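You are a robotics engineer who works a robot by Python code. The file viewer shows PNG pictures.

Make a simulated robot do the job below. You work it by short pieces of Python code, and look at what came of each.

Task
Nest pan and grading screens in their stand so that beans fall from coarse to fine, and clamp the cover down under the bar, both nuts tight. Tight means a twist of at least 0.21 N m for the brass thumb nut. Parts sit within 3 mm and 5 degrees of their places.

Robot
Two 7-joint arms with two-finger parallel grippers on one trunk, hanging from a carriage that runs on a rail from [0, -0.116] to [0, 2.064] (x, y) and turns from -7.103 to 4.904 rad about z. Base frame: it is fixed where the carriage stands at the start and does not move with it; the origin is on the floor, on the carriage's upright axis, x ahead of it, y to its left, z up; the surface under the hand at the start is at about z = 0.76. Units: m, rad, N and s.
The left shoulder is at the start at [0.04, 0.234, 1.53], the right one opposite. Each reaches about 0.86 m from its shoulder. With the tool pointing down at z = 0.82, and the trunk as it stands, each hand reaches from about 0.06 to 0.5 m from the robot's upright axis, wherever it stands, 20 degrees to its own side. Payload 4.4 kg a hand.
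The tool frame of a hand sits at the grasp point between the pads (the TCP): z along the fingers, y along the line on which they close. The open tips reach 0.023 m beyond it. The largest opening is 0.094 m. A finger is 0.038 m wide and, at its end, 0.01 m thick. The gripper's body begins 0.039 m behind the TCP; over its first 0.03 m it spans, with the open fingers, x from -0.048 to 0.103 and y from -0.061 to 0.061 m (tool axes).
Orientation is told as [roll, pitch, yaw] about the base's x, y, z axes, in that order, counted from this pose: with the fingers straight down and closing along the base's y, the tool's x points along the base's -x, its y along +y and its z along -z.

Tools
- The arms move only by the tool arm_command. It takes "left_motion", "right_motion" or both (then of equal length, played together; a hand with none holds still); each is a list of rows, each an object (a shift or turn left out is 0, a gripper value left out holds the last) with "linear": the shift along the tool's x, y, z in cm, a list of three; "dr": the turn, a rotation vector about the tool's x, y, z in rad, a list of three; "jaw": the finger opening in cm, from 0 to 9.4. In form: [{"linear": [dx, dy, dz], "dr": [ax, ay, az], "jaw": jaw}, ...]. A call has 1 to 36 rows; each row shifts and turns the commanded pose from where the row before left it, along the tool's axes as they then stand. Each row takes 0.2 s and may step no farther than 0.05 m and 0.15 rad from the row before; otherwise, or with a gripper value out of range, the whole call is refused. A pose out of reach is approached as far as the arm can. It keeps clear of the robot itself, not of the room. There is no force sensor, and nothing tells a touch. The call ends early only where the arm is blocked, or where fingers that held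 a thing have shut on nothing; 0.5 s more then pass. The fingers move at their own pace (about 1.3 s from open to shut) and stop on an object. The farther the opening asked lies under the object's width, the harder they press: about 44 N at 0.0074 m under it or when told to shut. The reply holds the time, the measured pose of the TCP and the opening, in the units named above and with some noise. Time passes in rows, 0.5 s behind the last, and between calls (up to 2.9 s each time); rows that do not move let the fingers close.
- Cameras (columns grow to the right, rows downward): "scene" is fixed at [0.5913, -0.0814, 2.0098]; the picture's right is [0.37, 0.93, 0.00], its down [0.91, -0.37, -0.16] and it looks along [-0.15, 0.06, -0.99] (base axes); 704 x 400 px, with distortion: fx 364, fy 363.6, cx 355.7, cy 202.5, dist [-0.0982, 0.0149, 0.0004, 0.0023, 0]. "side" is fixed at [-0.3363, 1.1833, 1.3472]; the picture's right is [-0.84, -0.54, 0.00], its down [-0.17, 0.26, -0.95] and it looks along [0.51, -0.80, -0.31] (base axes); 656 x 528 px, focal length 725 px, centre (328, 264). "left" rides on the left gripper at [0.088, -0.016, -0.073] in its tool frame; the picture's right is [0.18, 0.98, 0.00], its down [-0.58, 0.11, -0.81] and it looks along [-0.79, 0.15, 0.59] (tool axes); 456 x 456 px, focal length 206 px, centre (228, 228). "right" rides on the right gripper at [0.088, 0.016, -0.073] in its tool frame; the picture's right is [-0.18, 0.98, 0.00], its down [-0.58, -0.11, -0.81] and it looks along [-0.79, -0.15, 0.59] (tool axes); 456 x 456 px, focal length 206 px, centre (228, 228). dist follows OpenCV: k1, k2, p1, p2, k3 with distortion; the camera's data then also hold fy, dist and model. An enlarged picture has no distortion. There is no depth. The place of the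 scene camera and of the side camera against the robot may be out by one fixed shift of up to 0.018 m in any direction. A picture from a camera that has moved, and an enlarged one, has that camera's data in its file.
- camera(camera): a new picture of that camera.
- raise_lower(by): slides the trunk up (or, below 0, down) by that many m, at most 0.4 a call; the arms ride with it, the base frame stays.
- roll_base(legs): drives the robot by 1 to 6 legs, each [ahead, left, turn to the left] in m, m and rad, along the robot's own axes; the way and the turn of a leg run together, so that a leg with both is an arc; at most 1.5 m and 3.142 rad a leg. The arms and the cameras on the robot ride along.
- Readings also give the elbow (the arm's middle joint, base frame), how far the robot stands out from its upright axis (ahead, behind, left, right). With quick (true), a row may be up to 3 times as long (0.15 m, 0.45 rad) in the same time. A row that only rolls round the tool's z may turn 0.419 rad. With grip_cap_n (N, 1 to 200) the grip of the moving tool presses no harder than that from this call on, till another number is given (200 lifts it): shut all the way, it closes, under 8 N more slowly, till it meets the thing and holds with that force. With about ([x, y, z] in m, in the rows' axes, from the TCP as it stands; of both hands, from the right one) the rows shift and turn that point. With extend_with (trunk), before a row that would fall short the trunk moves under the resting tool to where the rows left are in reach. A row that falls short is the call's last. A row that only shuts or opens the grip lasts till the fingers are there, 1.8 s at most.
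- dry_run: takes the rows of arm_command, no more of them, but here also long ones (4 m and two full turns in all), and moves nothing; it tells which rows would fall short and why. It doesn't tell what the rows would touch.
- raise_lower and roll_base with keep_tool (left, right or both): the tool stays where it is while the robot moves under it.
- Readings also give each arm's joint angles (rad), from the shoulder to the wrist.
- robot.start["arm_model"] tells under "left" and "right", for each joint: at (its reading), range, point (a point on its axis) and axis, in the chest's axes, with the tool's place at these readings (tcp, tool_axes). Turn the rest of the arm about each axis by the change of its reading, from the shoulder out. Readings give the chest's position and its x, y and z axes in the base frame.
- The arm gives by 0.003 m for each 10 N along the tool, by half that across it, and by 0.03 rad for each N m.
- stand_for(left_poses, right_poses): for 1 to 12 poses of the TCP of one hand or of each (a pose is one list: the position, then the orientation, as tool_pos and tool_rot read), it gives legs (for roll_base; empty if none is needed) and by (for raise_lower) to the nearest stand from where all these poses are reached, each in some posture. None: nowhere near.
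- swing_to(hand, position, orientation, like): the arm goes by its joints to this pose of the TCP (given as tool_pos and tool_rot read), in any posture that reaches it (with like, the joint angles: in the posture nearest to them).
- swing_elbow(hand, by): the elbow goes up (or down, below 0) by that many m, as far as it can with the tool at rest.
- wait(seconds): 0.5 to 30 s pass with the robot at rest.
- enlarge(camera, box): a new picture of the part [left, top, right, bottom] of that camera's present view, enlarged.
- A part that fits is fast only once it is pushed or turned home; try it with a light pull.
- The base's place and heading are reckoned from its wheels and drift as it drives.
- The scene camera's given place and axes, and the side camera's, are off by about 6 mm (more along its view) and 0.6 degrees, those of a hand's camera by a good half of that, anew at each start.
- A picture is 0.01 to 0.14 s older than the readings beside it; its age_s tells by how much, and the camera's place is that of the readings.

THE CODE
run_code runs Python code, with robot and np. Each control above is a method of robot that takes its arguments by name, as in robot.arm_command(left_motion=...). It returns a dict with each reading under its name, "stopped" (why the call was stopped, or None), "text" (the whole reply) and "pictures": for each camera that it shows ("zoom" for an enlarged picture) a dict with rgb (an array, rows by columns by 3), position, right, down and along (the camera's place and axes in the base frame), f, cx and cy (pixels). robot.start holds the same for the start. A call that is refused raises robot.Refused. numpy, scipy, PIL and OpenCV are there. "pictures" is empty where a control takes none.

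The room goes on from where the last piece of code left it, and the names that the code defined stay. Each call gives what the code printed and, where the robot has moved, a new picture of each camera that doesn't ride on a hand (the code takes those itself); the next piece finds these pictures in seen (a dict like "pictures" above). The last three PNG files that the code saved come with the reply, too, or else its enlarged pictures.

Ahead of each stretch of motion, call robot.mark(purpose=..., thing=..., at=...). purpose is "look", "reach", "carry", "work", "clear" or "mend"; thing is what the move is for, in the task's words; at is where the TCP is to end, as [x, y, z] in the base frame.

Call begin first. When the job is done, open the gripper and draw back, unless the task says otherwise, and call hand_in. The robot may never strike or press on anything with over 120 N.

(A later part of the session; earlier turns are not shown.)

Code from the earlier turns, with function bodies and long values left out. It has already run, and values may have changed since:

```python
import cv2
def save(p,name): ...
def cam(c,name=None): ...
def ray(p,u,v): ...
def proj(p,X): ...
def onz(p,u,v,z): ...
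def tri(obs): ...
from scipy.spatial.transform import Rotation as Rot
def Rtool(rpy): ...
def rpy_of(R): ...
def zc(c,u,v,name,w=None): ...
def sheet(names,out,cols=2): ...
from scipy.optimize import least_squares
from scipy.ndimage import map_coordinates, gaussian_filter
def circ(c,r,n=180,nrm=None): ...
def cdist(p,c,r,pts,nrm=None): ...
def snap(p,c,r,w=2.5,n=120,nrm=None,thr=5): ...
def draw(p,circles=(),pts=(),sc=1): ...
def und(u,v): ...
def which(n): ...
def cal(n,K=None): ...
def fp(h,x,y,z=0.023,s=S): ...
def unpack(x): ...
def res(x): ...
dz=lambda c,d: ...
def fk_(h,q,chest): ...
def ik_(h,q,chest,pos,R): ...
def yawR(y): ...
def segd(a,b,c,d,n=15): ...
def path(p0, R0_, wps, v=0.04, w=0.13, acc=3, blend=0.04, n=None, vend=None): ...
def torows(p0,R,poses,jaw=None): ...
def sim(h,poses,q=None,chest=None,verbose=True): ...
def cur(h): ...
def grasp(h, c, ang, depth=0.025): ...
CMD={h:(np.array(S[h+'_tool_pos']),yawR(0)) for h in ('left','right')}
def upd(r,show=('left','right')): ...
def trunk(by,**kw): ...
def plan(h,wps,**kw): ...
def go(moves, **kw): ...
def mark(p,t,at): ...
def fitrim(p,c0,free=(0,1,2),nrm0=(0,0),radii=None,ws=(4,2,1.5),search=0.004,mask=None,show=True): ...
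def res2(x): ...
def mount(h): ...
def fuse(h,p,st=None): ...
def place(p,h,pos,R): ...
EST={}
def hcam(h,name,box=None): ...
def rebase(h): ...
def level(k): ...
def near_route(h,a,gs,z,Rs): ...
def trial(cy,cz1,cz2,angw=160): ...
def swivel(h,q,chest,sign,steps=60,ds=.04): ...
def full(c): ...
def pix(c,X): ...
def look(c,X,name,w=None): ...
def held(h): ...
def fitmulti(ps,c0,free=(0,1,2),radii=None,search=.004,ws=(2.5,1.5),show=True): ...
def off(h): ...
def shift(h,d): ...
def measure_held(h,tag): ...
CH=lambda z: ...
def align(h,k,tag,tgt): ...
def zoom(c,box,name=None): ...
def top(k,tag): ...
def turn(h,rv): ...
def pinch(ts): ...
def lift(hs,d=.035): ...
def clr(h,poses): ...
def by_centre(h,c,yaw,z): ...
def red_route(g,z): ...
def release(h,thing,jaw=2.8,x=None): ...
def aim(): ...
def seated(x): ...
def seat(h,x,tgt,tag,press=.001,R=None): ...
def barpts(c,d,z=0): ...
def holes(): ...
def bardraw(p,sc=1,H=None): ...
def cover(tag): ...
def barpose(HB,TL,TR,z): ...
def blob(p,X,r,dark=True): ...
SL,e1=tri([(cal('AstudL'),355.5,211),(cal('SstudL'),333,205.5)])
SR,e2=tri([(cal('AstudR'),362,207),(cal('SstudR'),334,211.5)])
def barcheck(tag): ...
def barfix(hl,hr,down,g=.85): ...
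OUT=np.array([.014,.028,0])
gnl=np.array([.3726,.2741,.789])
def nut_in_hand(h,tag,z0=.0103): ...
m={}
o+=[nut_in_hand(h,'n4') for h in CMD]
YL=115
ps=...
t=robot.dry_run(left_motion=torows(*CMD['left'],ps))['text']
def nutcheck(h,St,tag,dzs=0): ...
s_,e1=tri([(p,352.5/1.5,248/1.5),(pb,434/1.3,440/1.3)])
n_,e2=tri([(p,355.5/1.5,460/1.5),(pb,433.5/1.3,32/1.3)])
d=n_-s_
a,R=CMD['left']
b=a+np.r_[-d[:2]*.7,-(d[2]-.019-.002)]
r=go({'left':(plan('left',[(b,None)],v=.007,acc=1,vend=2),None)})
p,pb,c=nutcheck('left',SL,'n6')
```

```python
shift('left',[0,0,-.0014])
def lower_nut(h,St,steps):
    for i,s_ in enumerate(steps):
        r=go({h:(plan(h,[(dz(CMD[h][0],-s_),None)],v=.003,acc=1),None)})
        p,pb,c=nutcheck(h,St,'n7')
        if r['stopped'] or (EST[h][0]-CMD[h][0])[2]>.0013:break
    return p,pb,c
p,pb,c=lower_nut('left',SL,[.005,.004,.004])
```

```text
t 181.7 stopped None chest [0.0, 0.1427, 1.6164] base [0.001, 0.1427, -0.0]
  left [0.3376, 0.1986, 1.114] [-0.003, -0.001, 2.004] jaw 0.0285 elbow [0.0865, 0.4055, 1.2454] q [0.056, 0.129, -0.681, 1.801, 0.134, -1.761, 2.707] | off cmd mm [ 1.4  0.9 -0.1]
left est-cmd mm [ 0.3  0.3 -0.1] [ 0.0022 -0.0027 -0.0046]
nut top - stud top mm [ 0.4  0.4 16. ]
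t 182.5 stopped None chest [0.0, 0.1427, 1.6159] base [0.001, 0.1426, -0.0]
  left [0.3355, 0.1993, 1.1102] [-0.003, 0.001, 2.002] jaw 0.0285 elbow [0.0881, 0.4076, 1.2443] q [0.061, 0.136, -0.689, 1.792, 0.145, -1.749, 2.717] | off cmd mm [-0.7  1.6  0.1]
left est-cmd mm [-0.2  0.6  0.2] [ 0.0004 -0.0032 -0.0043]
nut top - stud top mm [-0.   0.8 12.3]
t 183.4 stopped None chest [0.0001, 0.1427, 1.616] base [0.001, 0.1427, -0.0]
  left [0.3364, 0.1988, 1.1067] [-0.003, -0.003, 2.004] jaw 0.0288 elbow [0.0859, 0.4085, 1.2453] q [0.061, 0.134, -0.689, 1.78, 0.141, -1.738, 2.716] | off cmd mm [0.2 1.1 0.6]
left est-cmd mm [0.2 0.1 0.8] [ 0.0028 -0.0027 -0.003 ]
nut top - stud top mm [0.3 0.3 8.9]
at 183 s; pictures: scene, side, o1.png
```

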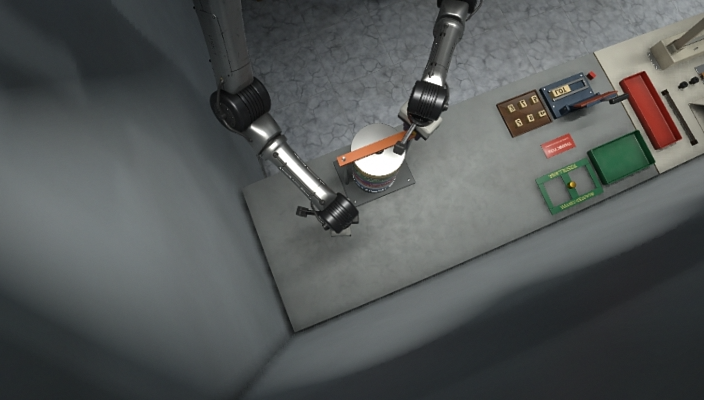

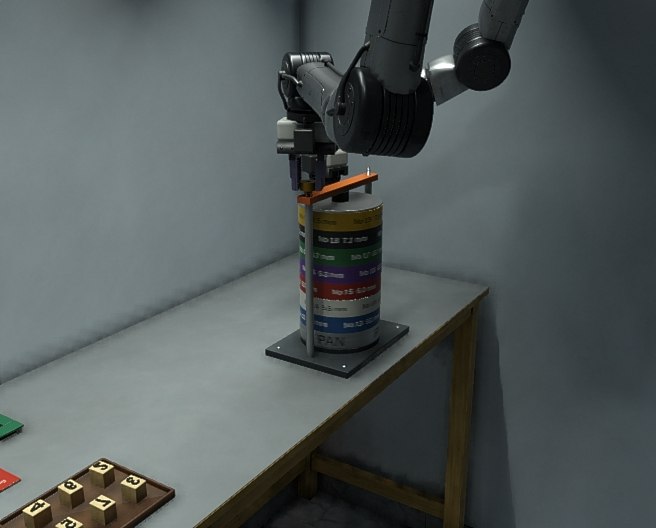

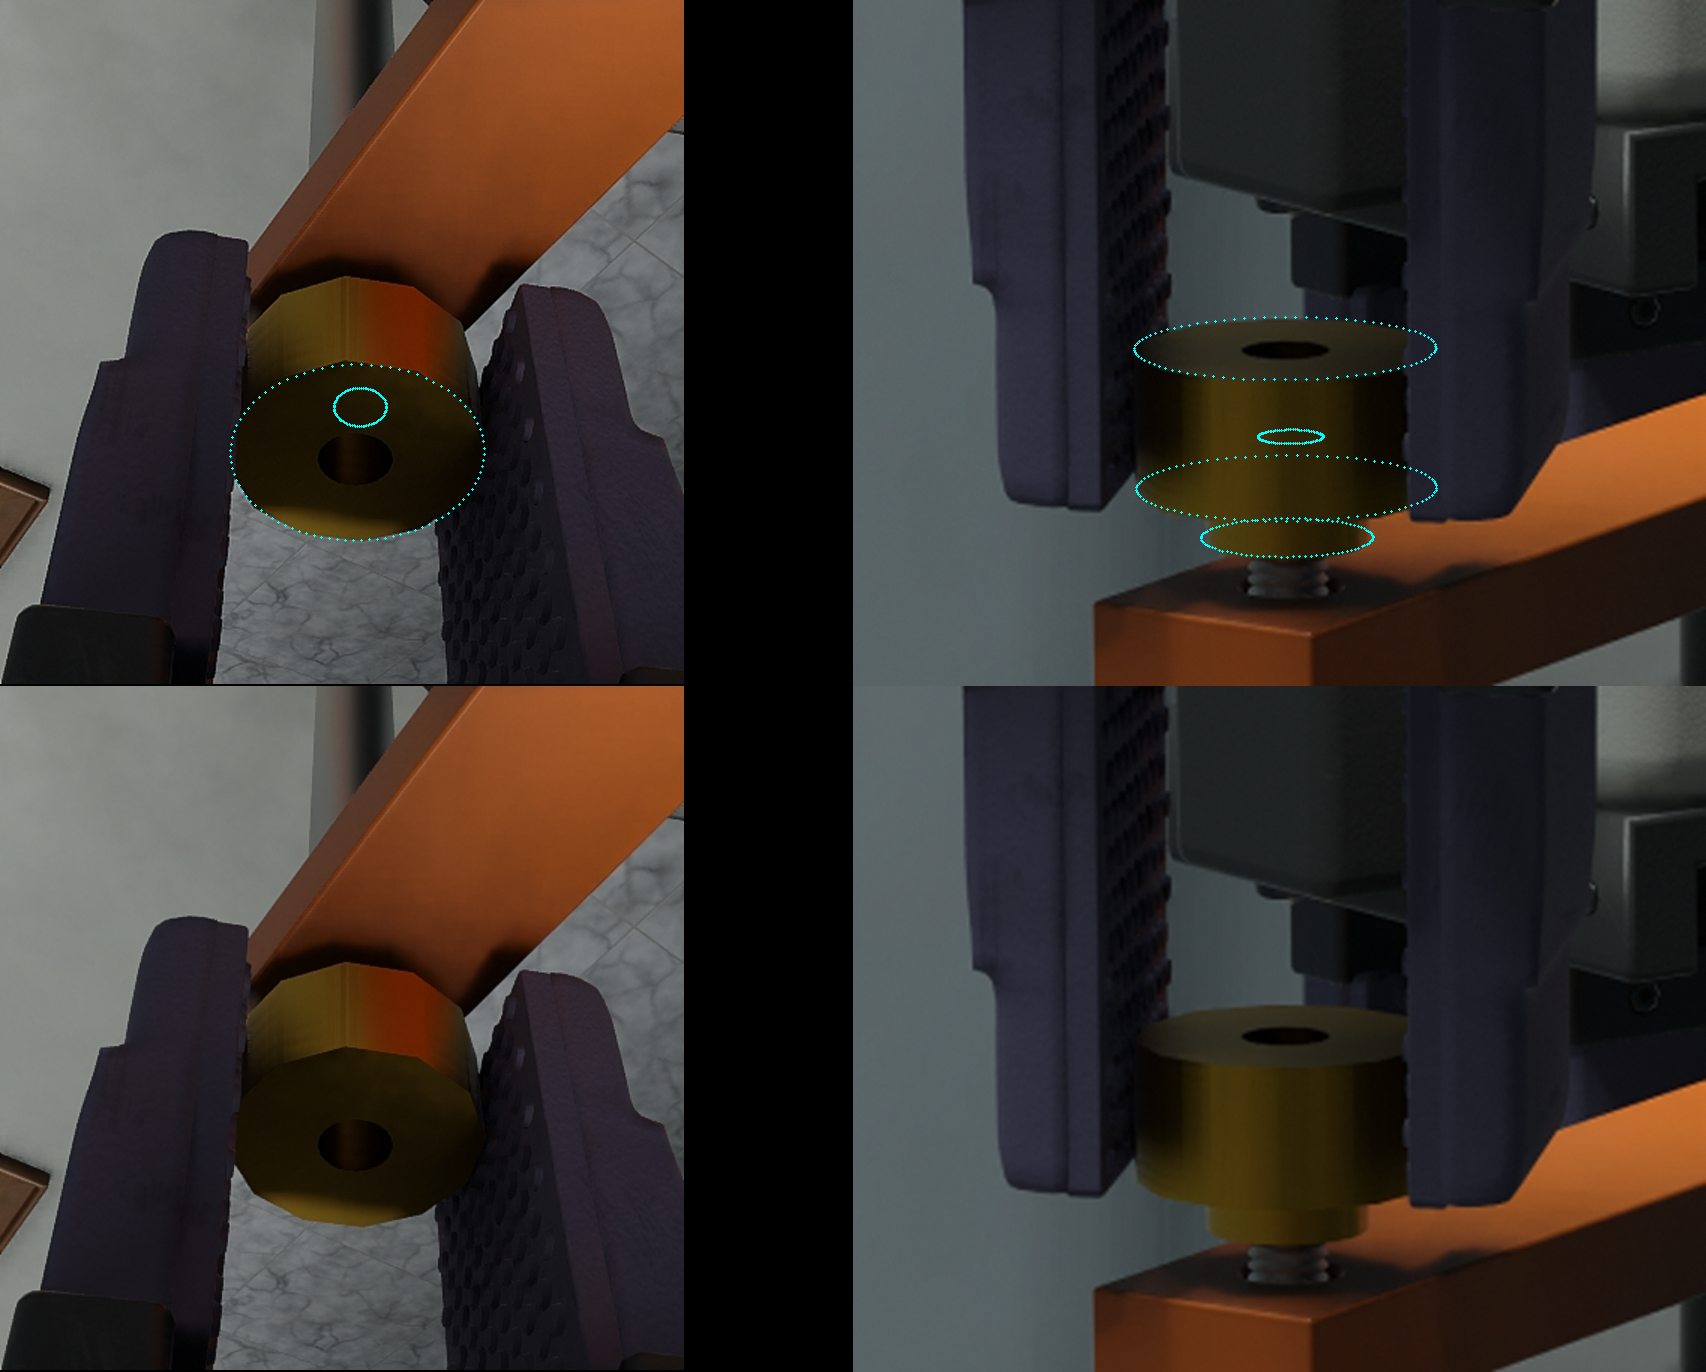

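```python
def nutz(pb,c):
    x=fitmulti([pb],c,free=(2,),radii=[(.0043,0)],search=0,ws=(6,3),show=False);return x[2]
print('z',(nutz(pb,np.r_[SL[:2]+[.0003,.0002],c[2]])-SL[2])*1000)
p,pb,c=lower_nut('left',SL,[.002])
print('z',(nutz(pb,np.r_[SL[:2]+[.0003,.0002],c[2]])-SL[2])*1000)
```

```text
z 8.658501560202536
t 183.9 stopped None chest [0.0003, 0.1428, 1.6161] base [0.001, 0.1427, -0.0]
  left [0.3364, 0.1988, 1.1066] [-0.004, 0.001, 2.003] jaw 0.0289 elbow [0.0852, 0.406, 1.2463] q [0.059, 0.134, -0.691, 1.78, 0.14, -1.737, 2.716] | off cmd mm [0.2 1.1 2.5]
left est-cmd mm [-0.   0.   2.6] [ 0.0016 -0.004  -0.0037]
nut top - stud top mm [0.1 0.2 8.7]
z 8.655470749371785
at 184 s; pictures: scene, side, o1.png
```

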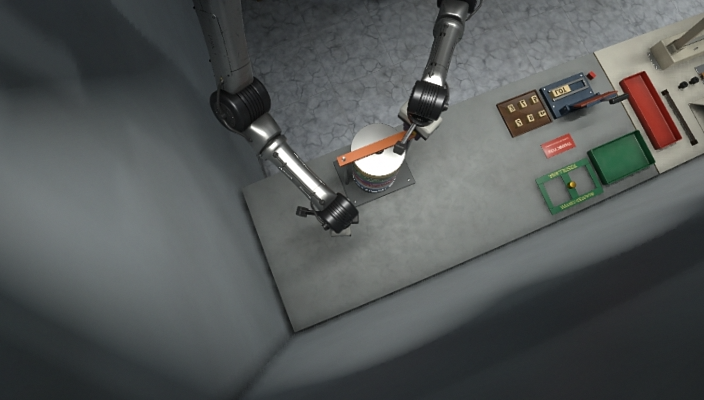

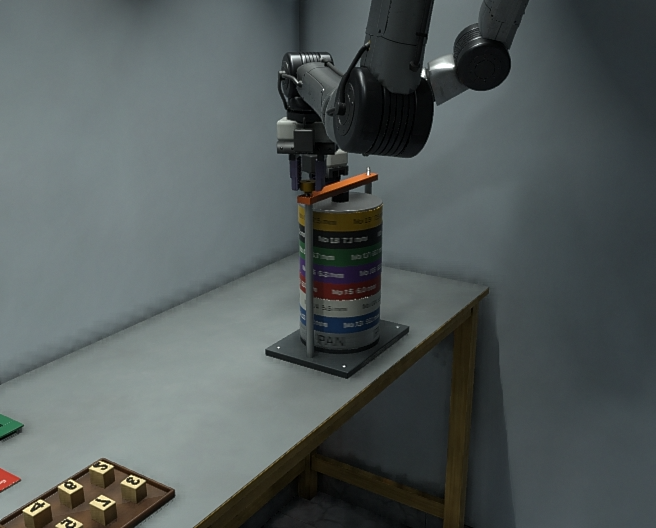

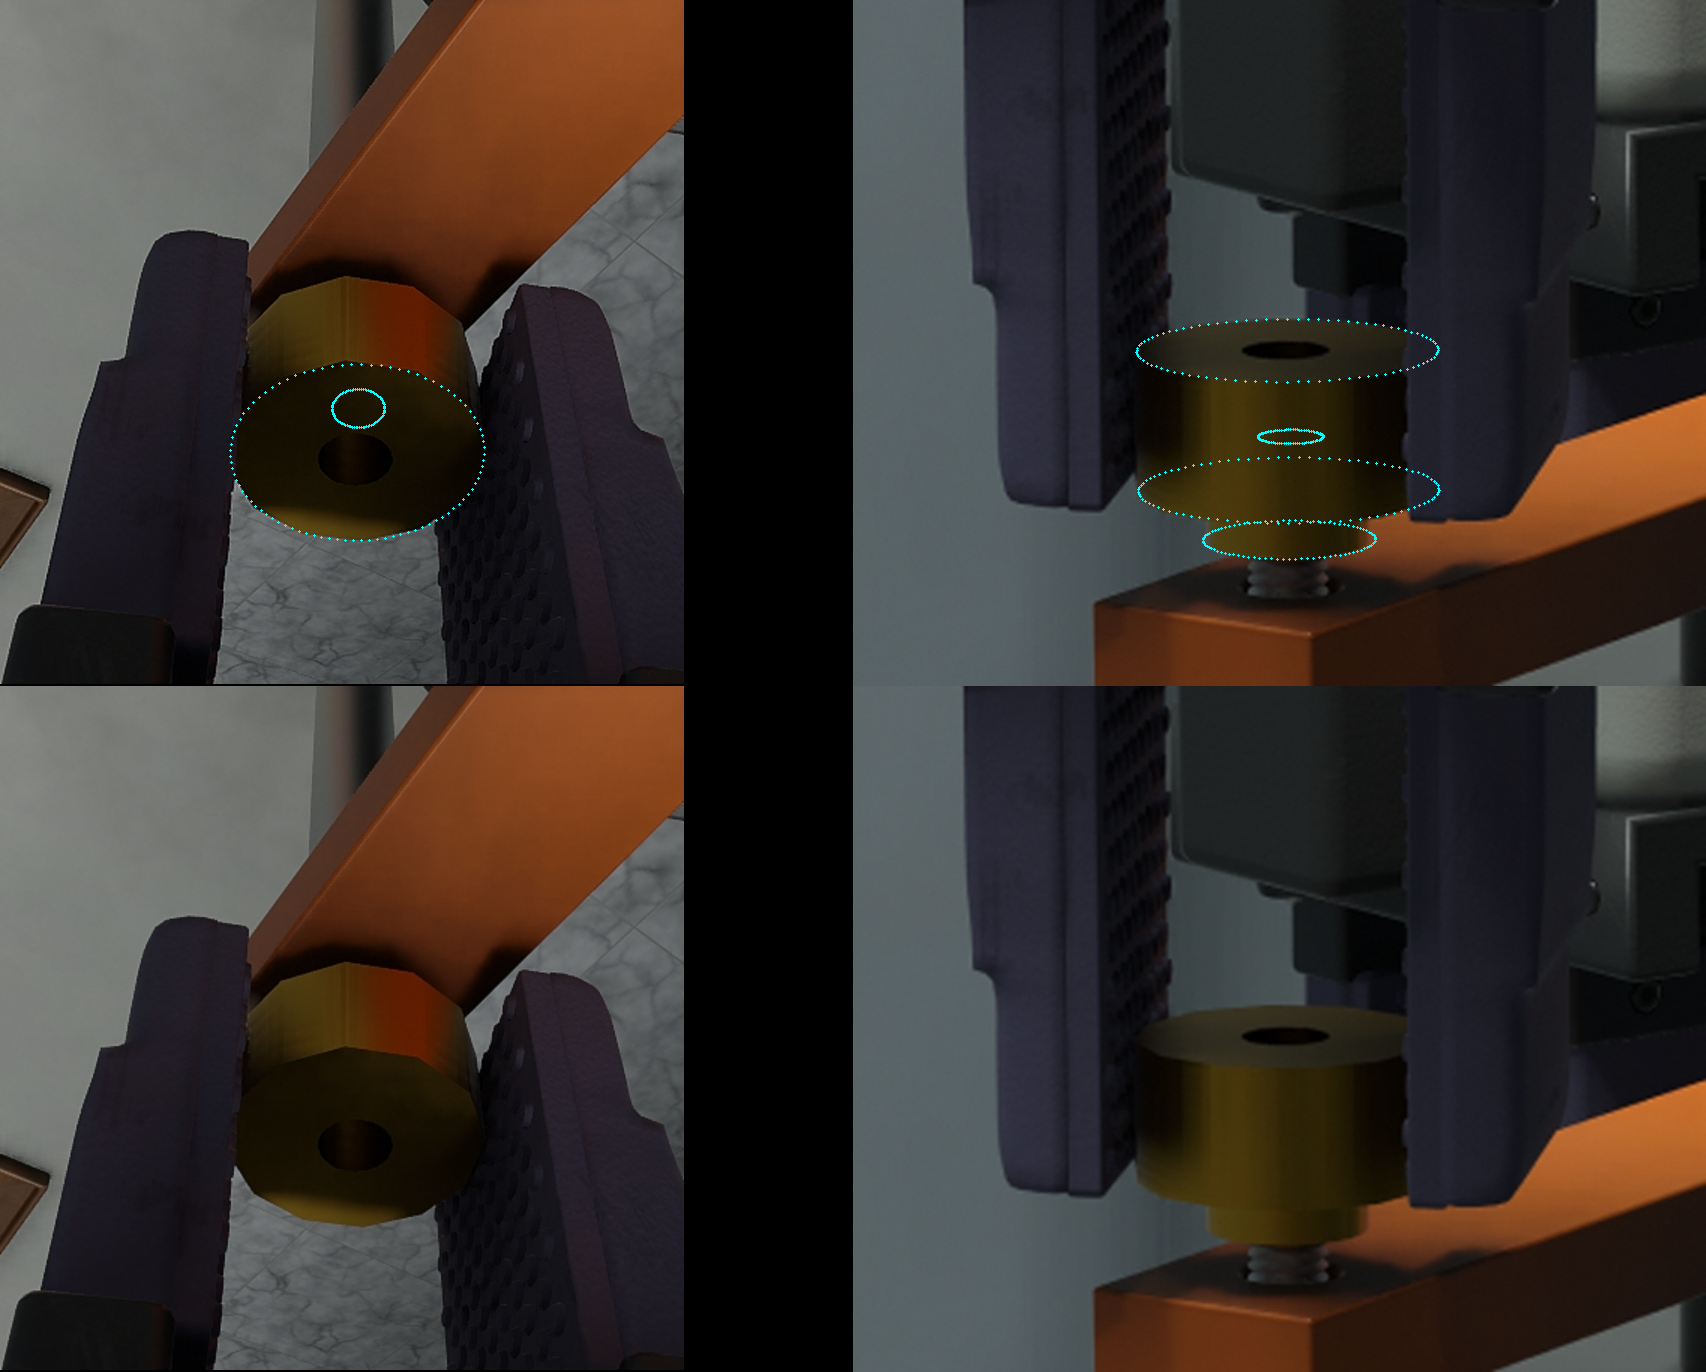

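```python
def roll(h,ang,w=.28,acc=2):
    # clockwise from above for ang>0; rows that only roll
    a,R=CMD[h];N=1
    pr=lambda N:np.minimum(1,np.minimum(np.arange(N)+1,N-np.arange(N))/(acc+1))
    while pr(N).sum()*w<abs(ang):N+=1
    s=np.cumsum(pr(N));s*=ang/s[-1]
    return [(a,R@Rot.from_rotvec([0,0,t]).as_matrix()) for t in s]
def torows(p0,R,poses,jaw=None):
    rows=[]
    for p,Rn in poses:
        rows.append({'linear':[round(float(a),6) for a in R.T@(p-p0)*100],'dr':[round(float(a),7) for a in Rot.from_matrix(R.T@Rn).as_rotvec()]});p0,R=p,Rn
    if jaw is not None:
        for i,j in (jaw.items() if isinstance(jaw,dict) else [(0,jaw)]): rows[min(i,len(rows)-1)]['jaw']=float(j)
    return rows
mark('work','brass thumb nut',CMD['left'][0])
r=go({'left':(roll('left',np.pi),None)})
p,pb,c=nutcheck('left',SL,'n8');print('z',(nutz(pb,np.r_[SL[:2]+[.0003,.0002],c[2]])-SL[2])*1000);print(r["left joints allow a turn about the tool's z of"])
```

```text
t 187.1 stopped None chest [0.0002, 0.1426, 1.616] base [0.001, 0.1426, -0.0]
  left [0.3372, 0.1986, 1.1067] [0.002, -0.004, -1.13] jaw 0.0289 elbow [0.2606, 0.5083, 1.3374] q [0.67, 0.44, -1.525, 1.778, 0.695, -1.414, 0.262] | off cmd mm [1.  0.9 2.6]
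left est-cmd mm [0.8 0.  2.2] [-0.0033 -0.0038  0.0045]
nut top - stud top mm [ 1.2 -0.2  8.3]
z 8.04853525448923
[3.84, -3.84]
at 187 s; pictures: scene, side, o1.png
```

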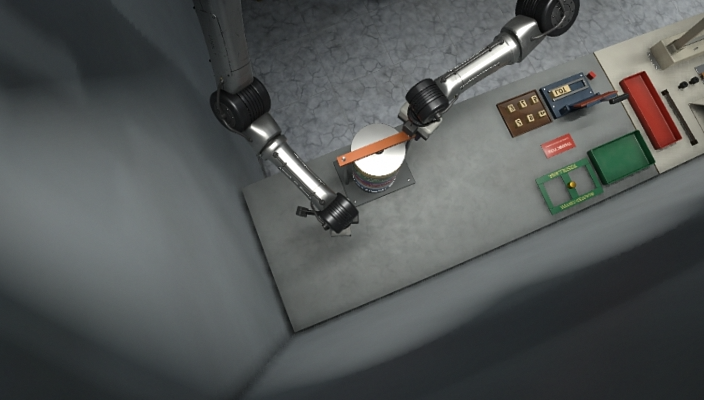

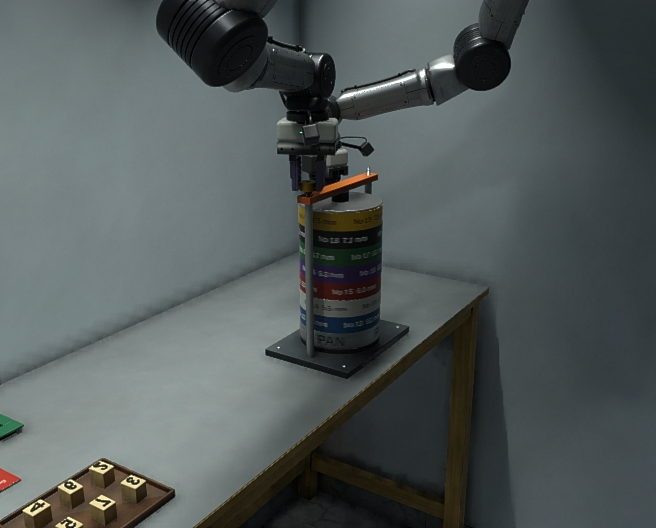

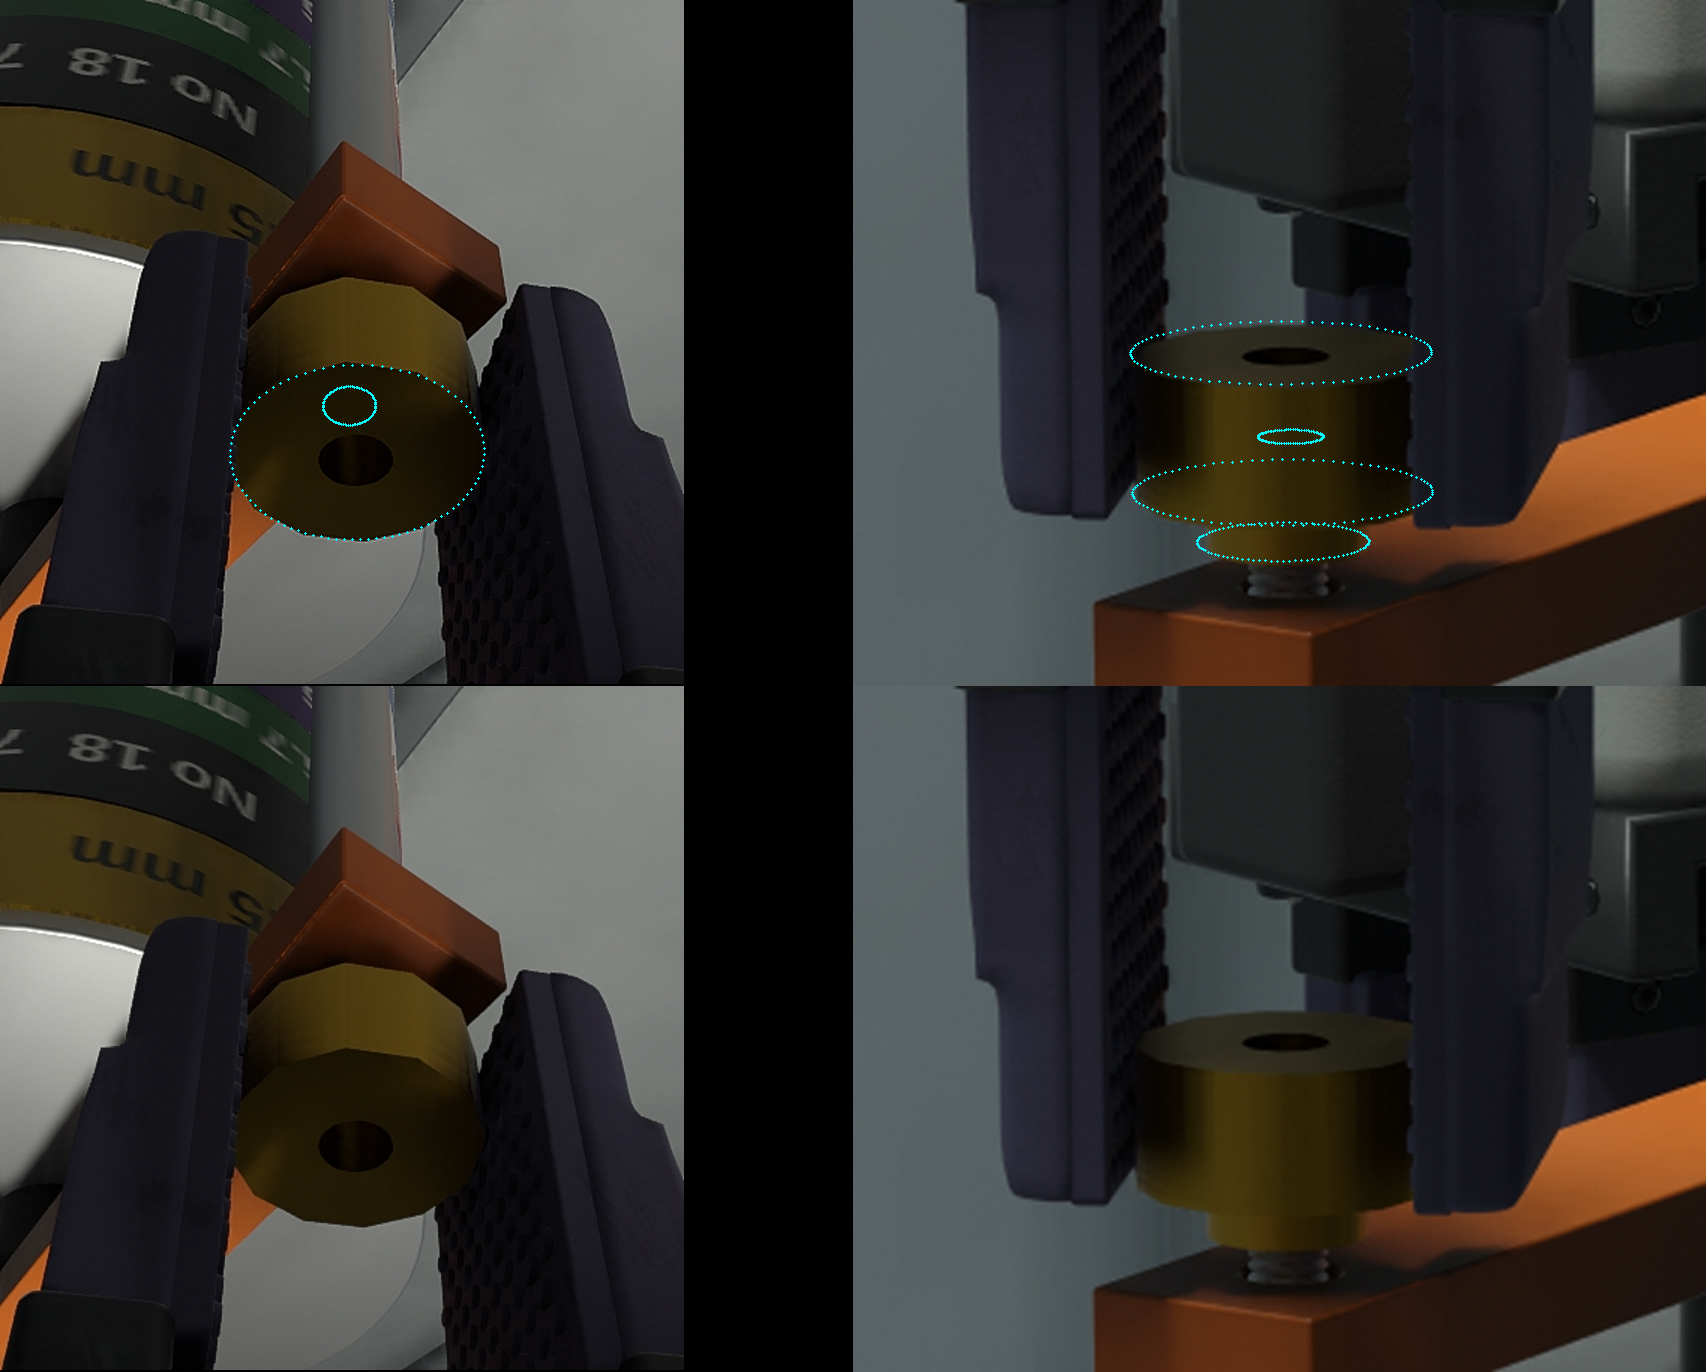

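```python
def nutstate(h,St,tag='n8'):
    p,pb,c=nutcheck(h,St,tag);z=(nutz(pb,np.r_[St[:2]+[.0003,.0002],c[2]])-St[2])*1000;print('  nut z',round(z,2));return z
def rewind(h,ang,dzs=0,jaw=4.4):
    a,R=CMD[h];a=dz(a,dzs);r=go({h:([(a,R)]*(2 if dzs else 1),{1:jaw})});assert r[h+'_grip_width']>.04
    ps=roll(h,-ang,w=.35);r=go({h:(ps+ps[-1:],{len(ps)-0:0}) if False else (ps,None)});assert not r['stopped']
    r=go({h:([CMD[h]],0)});assert .027<r[h+'_grip_width']<.031
r=go({'left':(roll('left',np.pi),None)});assert not r['stopped'];nutstate('left',SL)
rewind('left',2*np.pi);nutstate('left',SL)
```

```text
t 190.2 stopped None chest [0.0002, 0.1428, 1.616] base [0.001, 0.1427, -0.0]
  left [0.3369, 0.1993, 1.1063] [-0.003, 0.002, 2.0] jaw 0.0289 elbow [0.3769, 0.4539, 1.467] q [1.204, 0.272, -2.236, 1.777, 0.958, -0.965, -2.457] | off cmd mm [0.7 1.6 2.2]
left est-cmd mm [0.4 0.2 1.2] [-0.0009 -0.0024 -0.0073]
nut top - stud top mm [0.5 0.3 7.3]
  nut z 7.41
t 191.0 stopped None chest [0.0, 0.1426, 1.616] base [0.001, 0.1426, -0.0]
  left [0.3357, 0.1981, 1.1035] [-0.002, 0.002, 2.007] jaw 0.0435 elbow [0.3772, 0.4536, 1.4674] q [1.201, 0.272, -2.236, 1.773, 0.958, -0.967, -2.45] | off cmd mm [-0.5  0.4 -0.6]
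t 195.5 stopped None chest [-0.0008, 0.1422, 1.617] base [0.001, 0.1427, -0.0]
  left [0.3356, 0.1986, 1.1037] [-0.002, -0.004, 2.007] jaw 0.0435 elbow [0.0704, 0.3885, 1.2418] q [0.016, 0.077, -0.618, 1.773, 0.068, -1.745, 2.637] | off cmd mm [-0.6  0.9 -0.4]
t 196.7 stopped None chest [0.0006, 0.143, 1.6173] base [0.001, 0.1426, -0.0]
  left [0.3366, 0.1985, 1.105] [-0.003, -0.004, 2.009] jaw 0.0285 elbow [0.0723, 0.3891, 1.2441] q [0.023, 0.087, -0.63, 1.77, 0.08, -1.74, 2.651] | off cmd mm [0.4 0.8 0.9]
left est-cmd mm [0.6 0.7 0. ] [ 0.0059 -0.0006  0.0017]
nut top - stud top mm [0.8 1.  6.1]
  nut z 5.8
at 197 s; pictures: scene, side, o1.png
```

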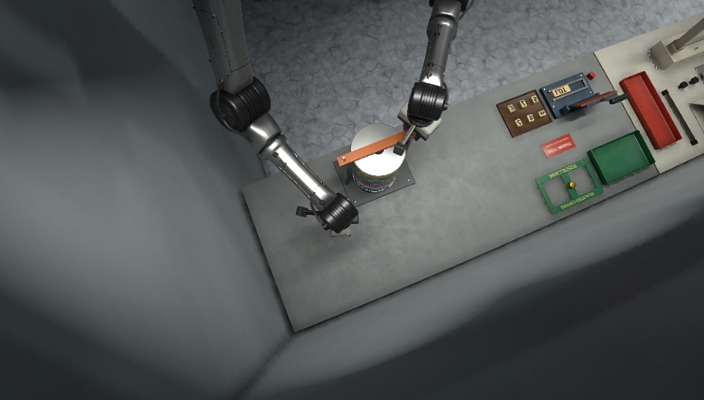

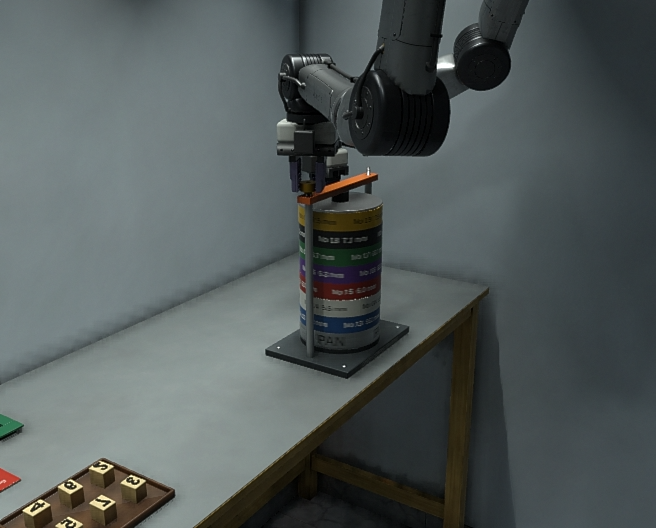

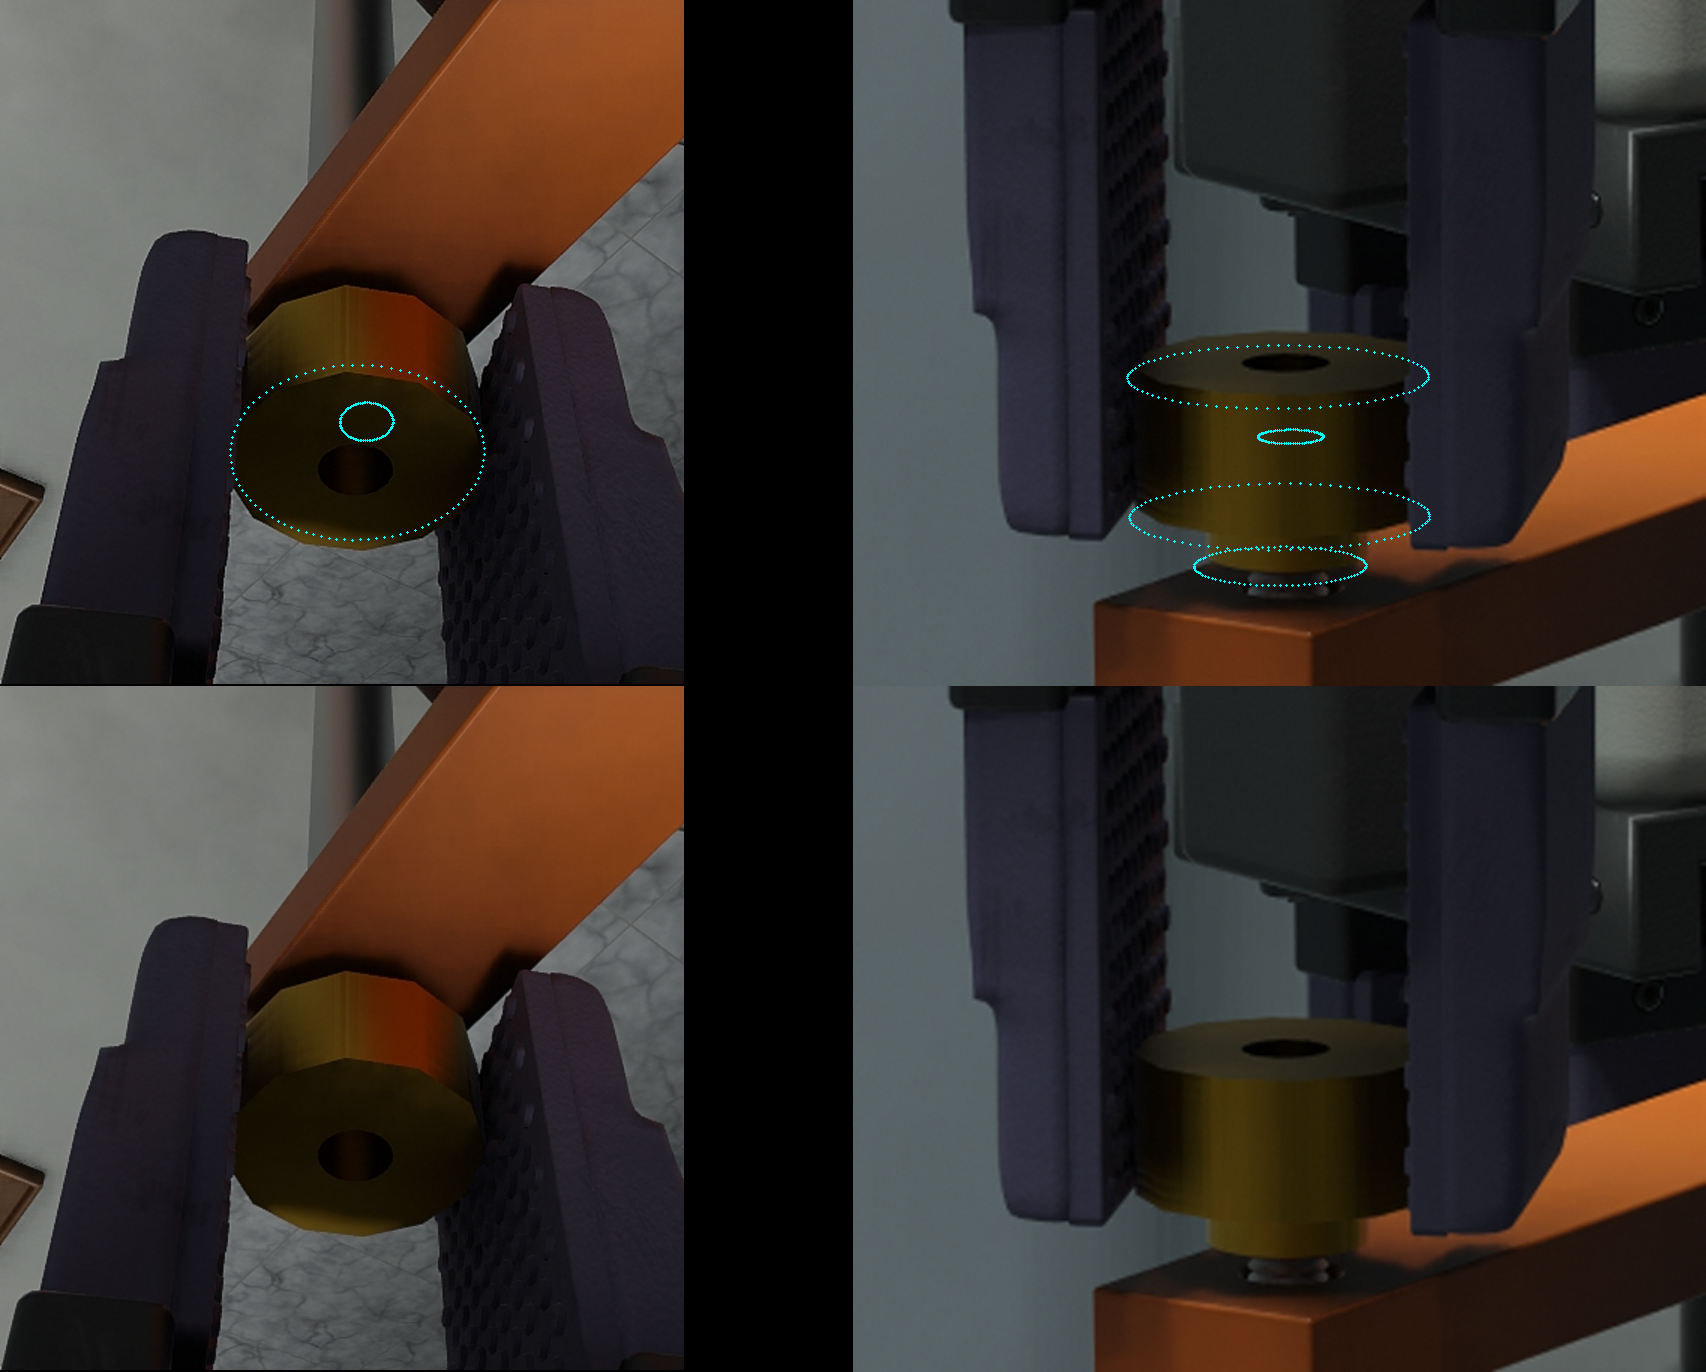

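```python
def nutz(pb,c):
    g=pb['rgb'].astype(float).sum(-1);best=[]
    for z in np.arange(c[2]-.004,c[2]+.004,.00005):
        X=np.r_[c[:2],z];f=lambda r:(lambda q:map_coordinates(g,[q[:,1]-.5,q[:,0]-.5],order=1).mean())(proj(pb,circ(X,r,40)))
        best.append((f(.0054)-f(.0033),z))
    return max(best)[1]
def nutphase(p,h,c):
    x=fitmulti([p],c,free=(0,1),radii=[(.0148,0),(.0043,0)],search=.0024,show=False)[:3]
    pts=snap(p,x,.0148,w=3.5,n=360,thr=3);R=EST[h][1];W=np.array([R.T@(onz(p,u,v,x[2])-x) for u,v in pts]);th=np.arctan2(W[:,1],W[:,0]);rr=np.hypot(W[:,0],W[:,1]);k=np.abs(np.cos(th))>.45;th,rr=th[k],rr[k]
    A=np.c_[np.ones_like(th),np.cos(th),np.sin(th),np.cos(2*th),np.sin(2*th),np.cos(12*th),np.sin(12*th)]
    s=least_squares(lambda b:A@b-rr*1000,np.r_[14.8,np.zeros(6)],loss='soft_l1',f_scale=.1).x
    return (np.degrees(np.arctan2(-s[6],-s[5]))/12),np.hypot(s[5],s[6])
def nutstate(h,St,tag='n8'):
    p,pb,c=nutcheck(h,St,tag);z=nutz(pb,np.r_[St[:2]+[.0003,.0002],c[2]]);ph=nutphase(p,h,np.r_[c[:2],z if abs(z-c[2])<.002 else c[2]])
    print('  nut z',round((z-St[2])*1000,2),'flats vs pads deg, amp',np.round(ph,2));return (z-St[2])*1000,ph[0]
nutstate('left',SL)
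r=go({'left':(roll('left',2*np.pi,w=.3),None)});assert not r['stopped'];z,ph=nutstate('left',SL)
assert z<6.5 and abs(ph)<3
rewind('left',2*np.pi,-.0008);nutstate('left',SL)
```

```text
left est-cmd mm [0.6 0.7 0. ] [ 0.0059 -0.0006  0.0017]
nut top - stud top mm [0.8 1.  6.1]
  nut z 7.44 flats vs pads deg, amp [0.29 0.2 ]
t 201.5 stopped None chest [0.0005, 0.1427, 1.6173] base [0.001, 0.1426, -0.0]
  left [0.3367, 0.1988, 1.1028] [-0.001, 0.004, 2.005] jaw 0.0283 elbow [0.3753, 0.4549, 1.4635] q [1.197, 0.274, -2.236, 1.768, 0.956, -0.962, -2.457] | off cmd mm [ 0.5  1.1 -1.3]
left est-cmd mm [ 0.3  0.4 -1.3] [-0.0017 -0.0022 -0.0009]
nut top - stud top mm [0.4 0.6 4.7]
  nut z 6.13 flats vs pads deg, amp [0.19 0.19]
t 202.8 stopped None chest [0.0004, 0.1431, 1.6174] base [0.001, 0.1427, -0.0]
  left [0.3367, 0.1991, 1.1026] [0.0, 0.0, 2.004] jaw 0.0433 elbow [0.3753, 0.4549, 1.4635] q [1.197, 0.272, -2.236, 1.768, 0.956, -0.962, -2.459] | off cmd mm [ 0.5  1.4 -0.7]
t 207.4 stopped None chest [0.0004, 0.1433, 1.6158] base [0.001, 0.1427, -0.0]
  left [0.3357, 0.1988, 1.1044] [-0.003, 0.002, 2.007] jaw 0.0433 elbow [0.0699, 0.3919, 1.2424] q [0.017, 0.084, -0.623, 1.773, 0.079, -1.735, 2.644] | off cmd mm [-0.5  1.1  1.1]
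t 208.7 stopped None chest [0.0004, 0.1433, 1.6158] base [0.001, 0.1426, -0.0]
  left [0.336, 0.1992, 1.1043] [-0.003, 0.004, 2.009] jaw 0.0286 elbow [0.0699, 0.3919, 1.2424] q [0.017, 0.084, -0.621, 1.773, 0.079, -1.733, 2.644] | off cmd mm [-0.2  1.5  1. ]
left est-cmd mm [0.2 1.9 0.1] [-0.0015 -0.0035  0.0013]
nut top - stud top mm [0.4 2.  5.4]
  nut z 6.16 flats vs pads deg, amp [0.45 0.2 ]
at 209 s; pictures: scene, side, o1.png
```

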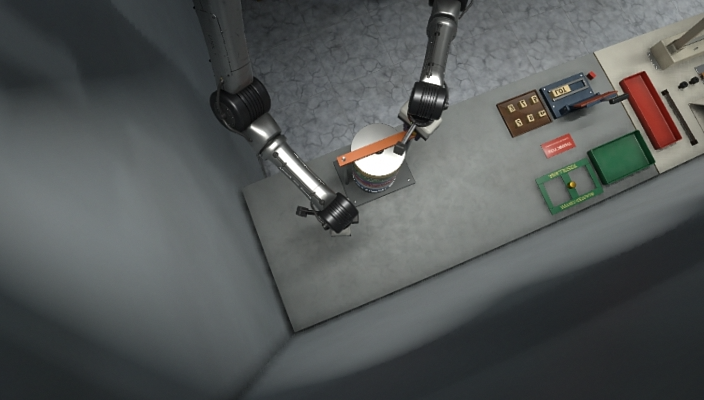

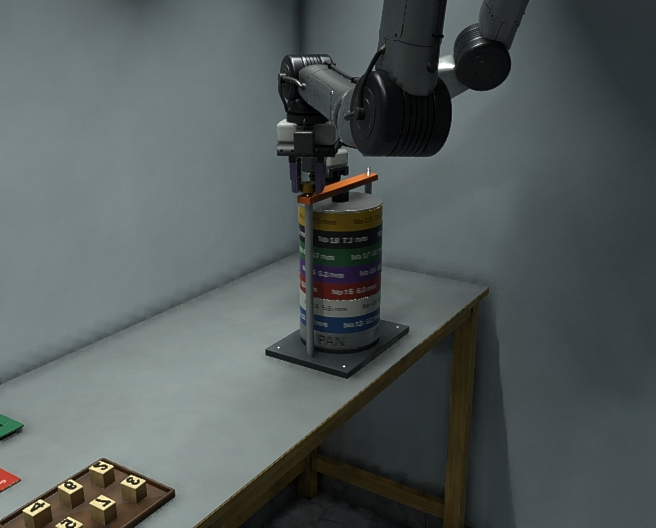

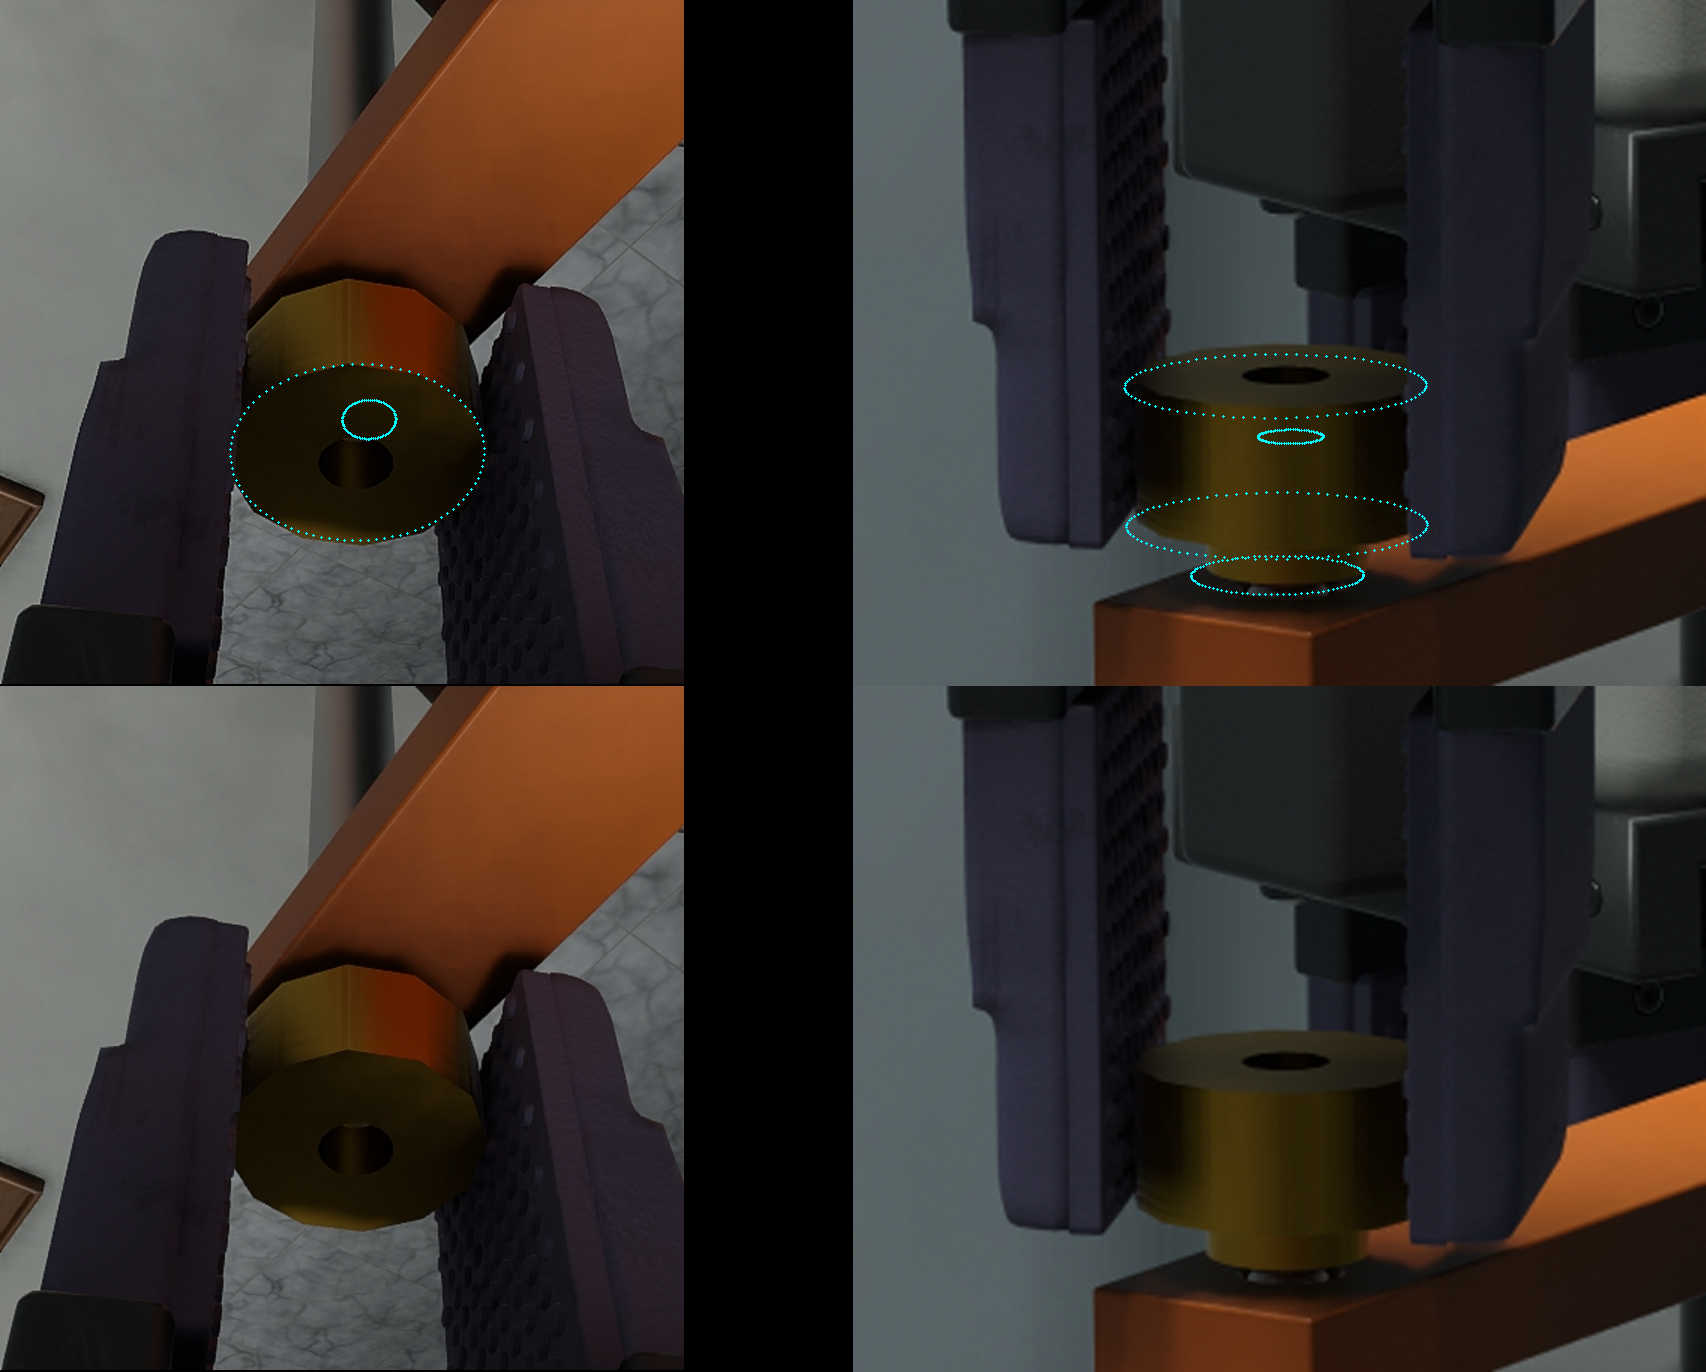

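```python
r=go({'left':(roll('left',2*np.pi,w=.3),None)});assert not r['stopped'];z,ph=nutstate('left',SL)
def bright(p,g=2.2): return np.clip((p['rgb']/255.)**.7*255*1.3,0,255).astype(np.uint8)
sheet([bright(look('side',dz(SL,-.008),'Sx',30))],'o2',1)
```

```text
t 213.7 stopped None chest [0.0005, 0.1434, 1.6154] base [0.001, 0.1427, -0.0]
  left [0.3362, 0.1975, 1.1019] [0.0, 0.0, 2.004] jaw 0.0287 elbow [0.3742, 0.4535, 1.4651] q [1.203, 0.269, -2.241, 1.768, 0.962, -0.958, -2.456] | off cmd mm [-0.  -0.2 -1.4]
left est-cmd mm [-0.   0.4 -1.4] [-0.0001  0.0001 -0.0039]
nut top - stud top mm [0.1 0.5 3.9]
  nut z 4.91 flats vs pads deg, amp [0.37 0.19]
at 214 s; pictures: scene, side, o1.png, o2.png
```

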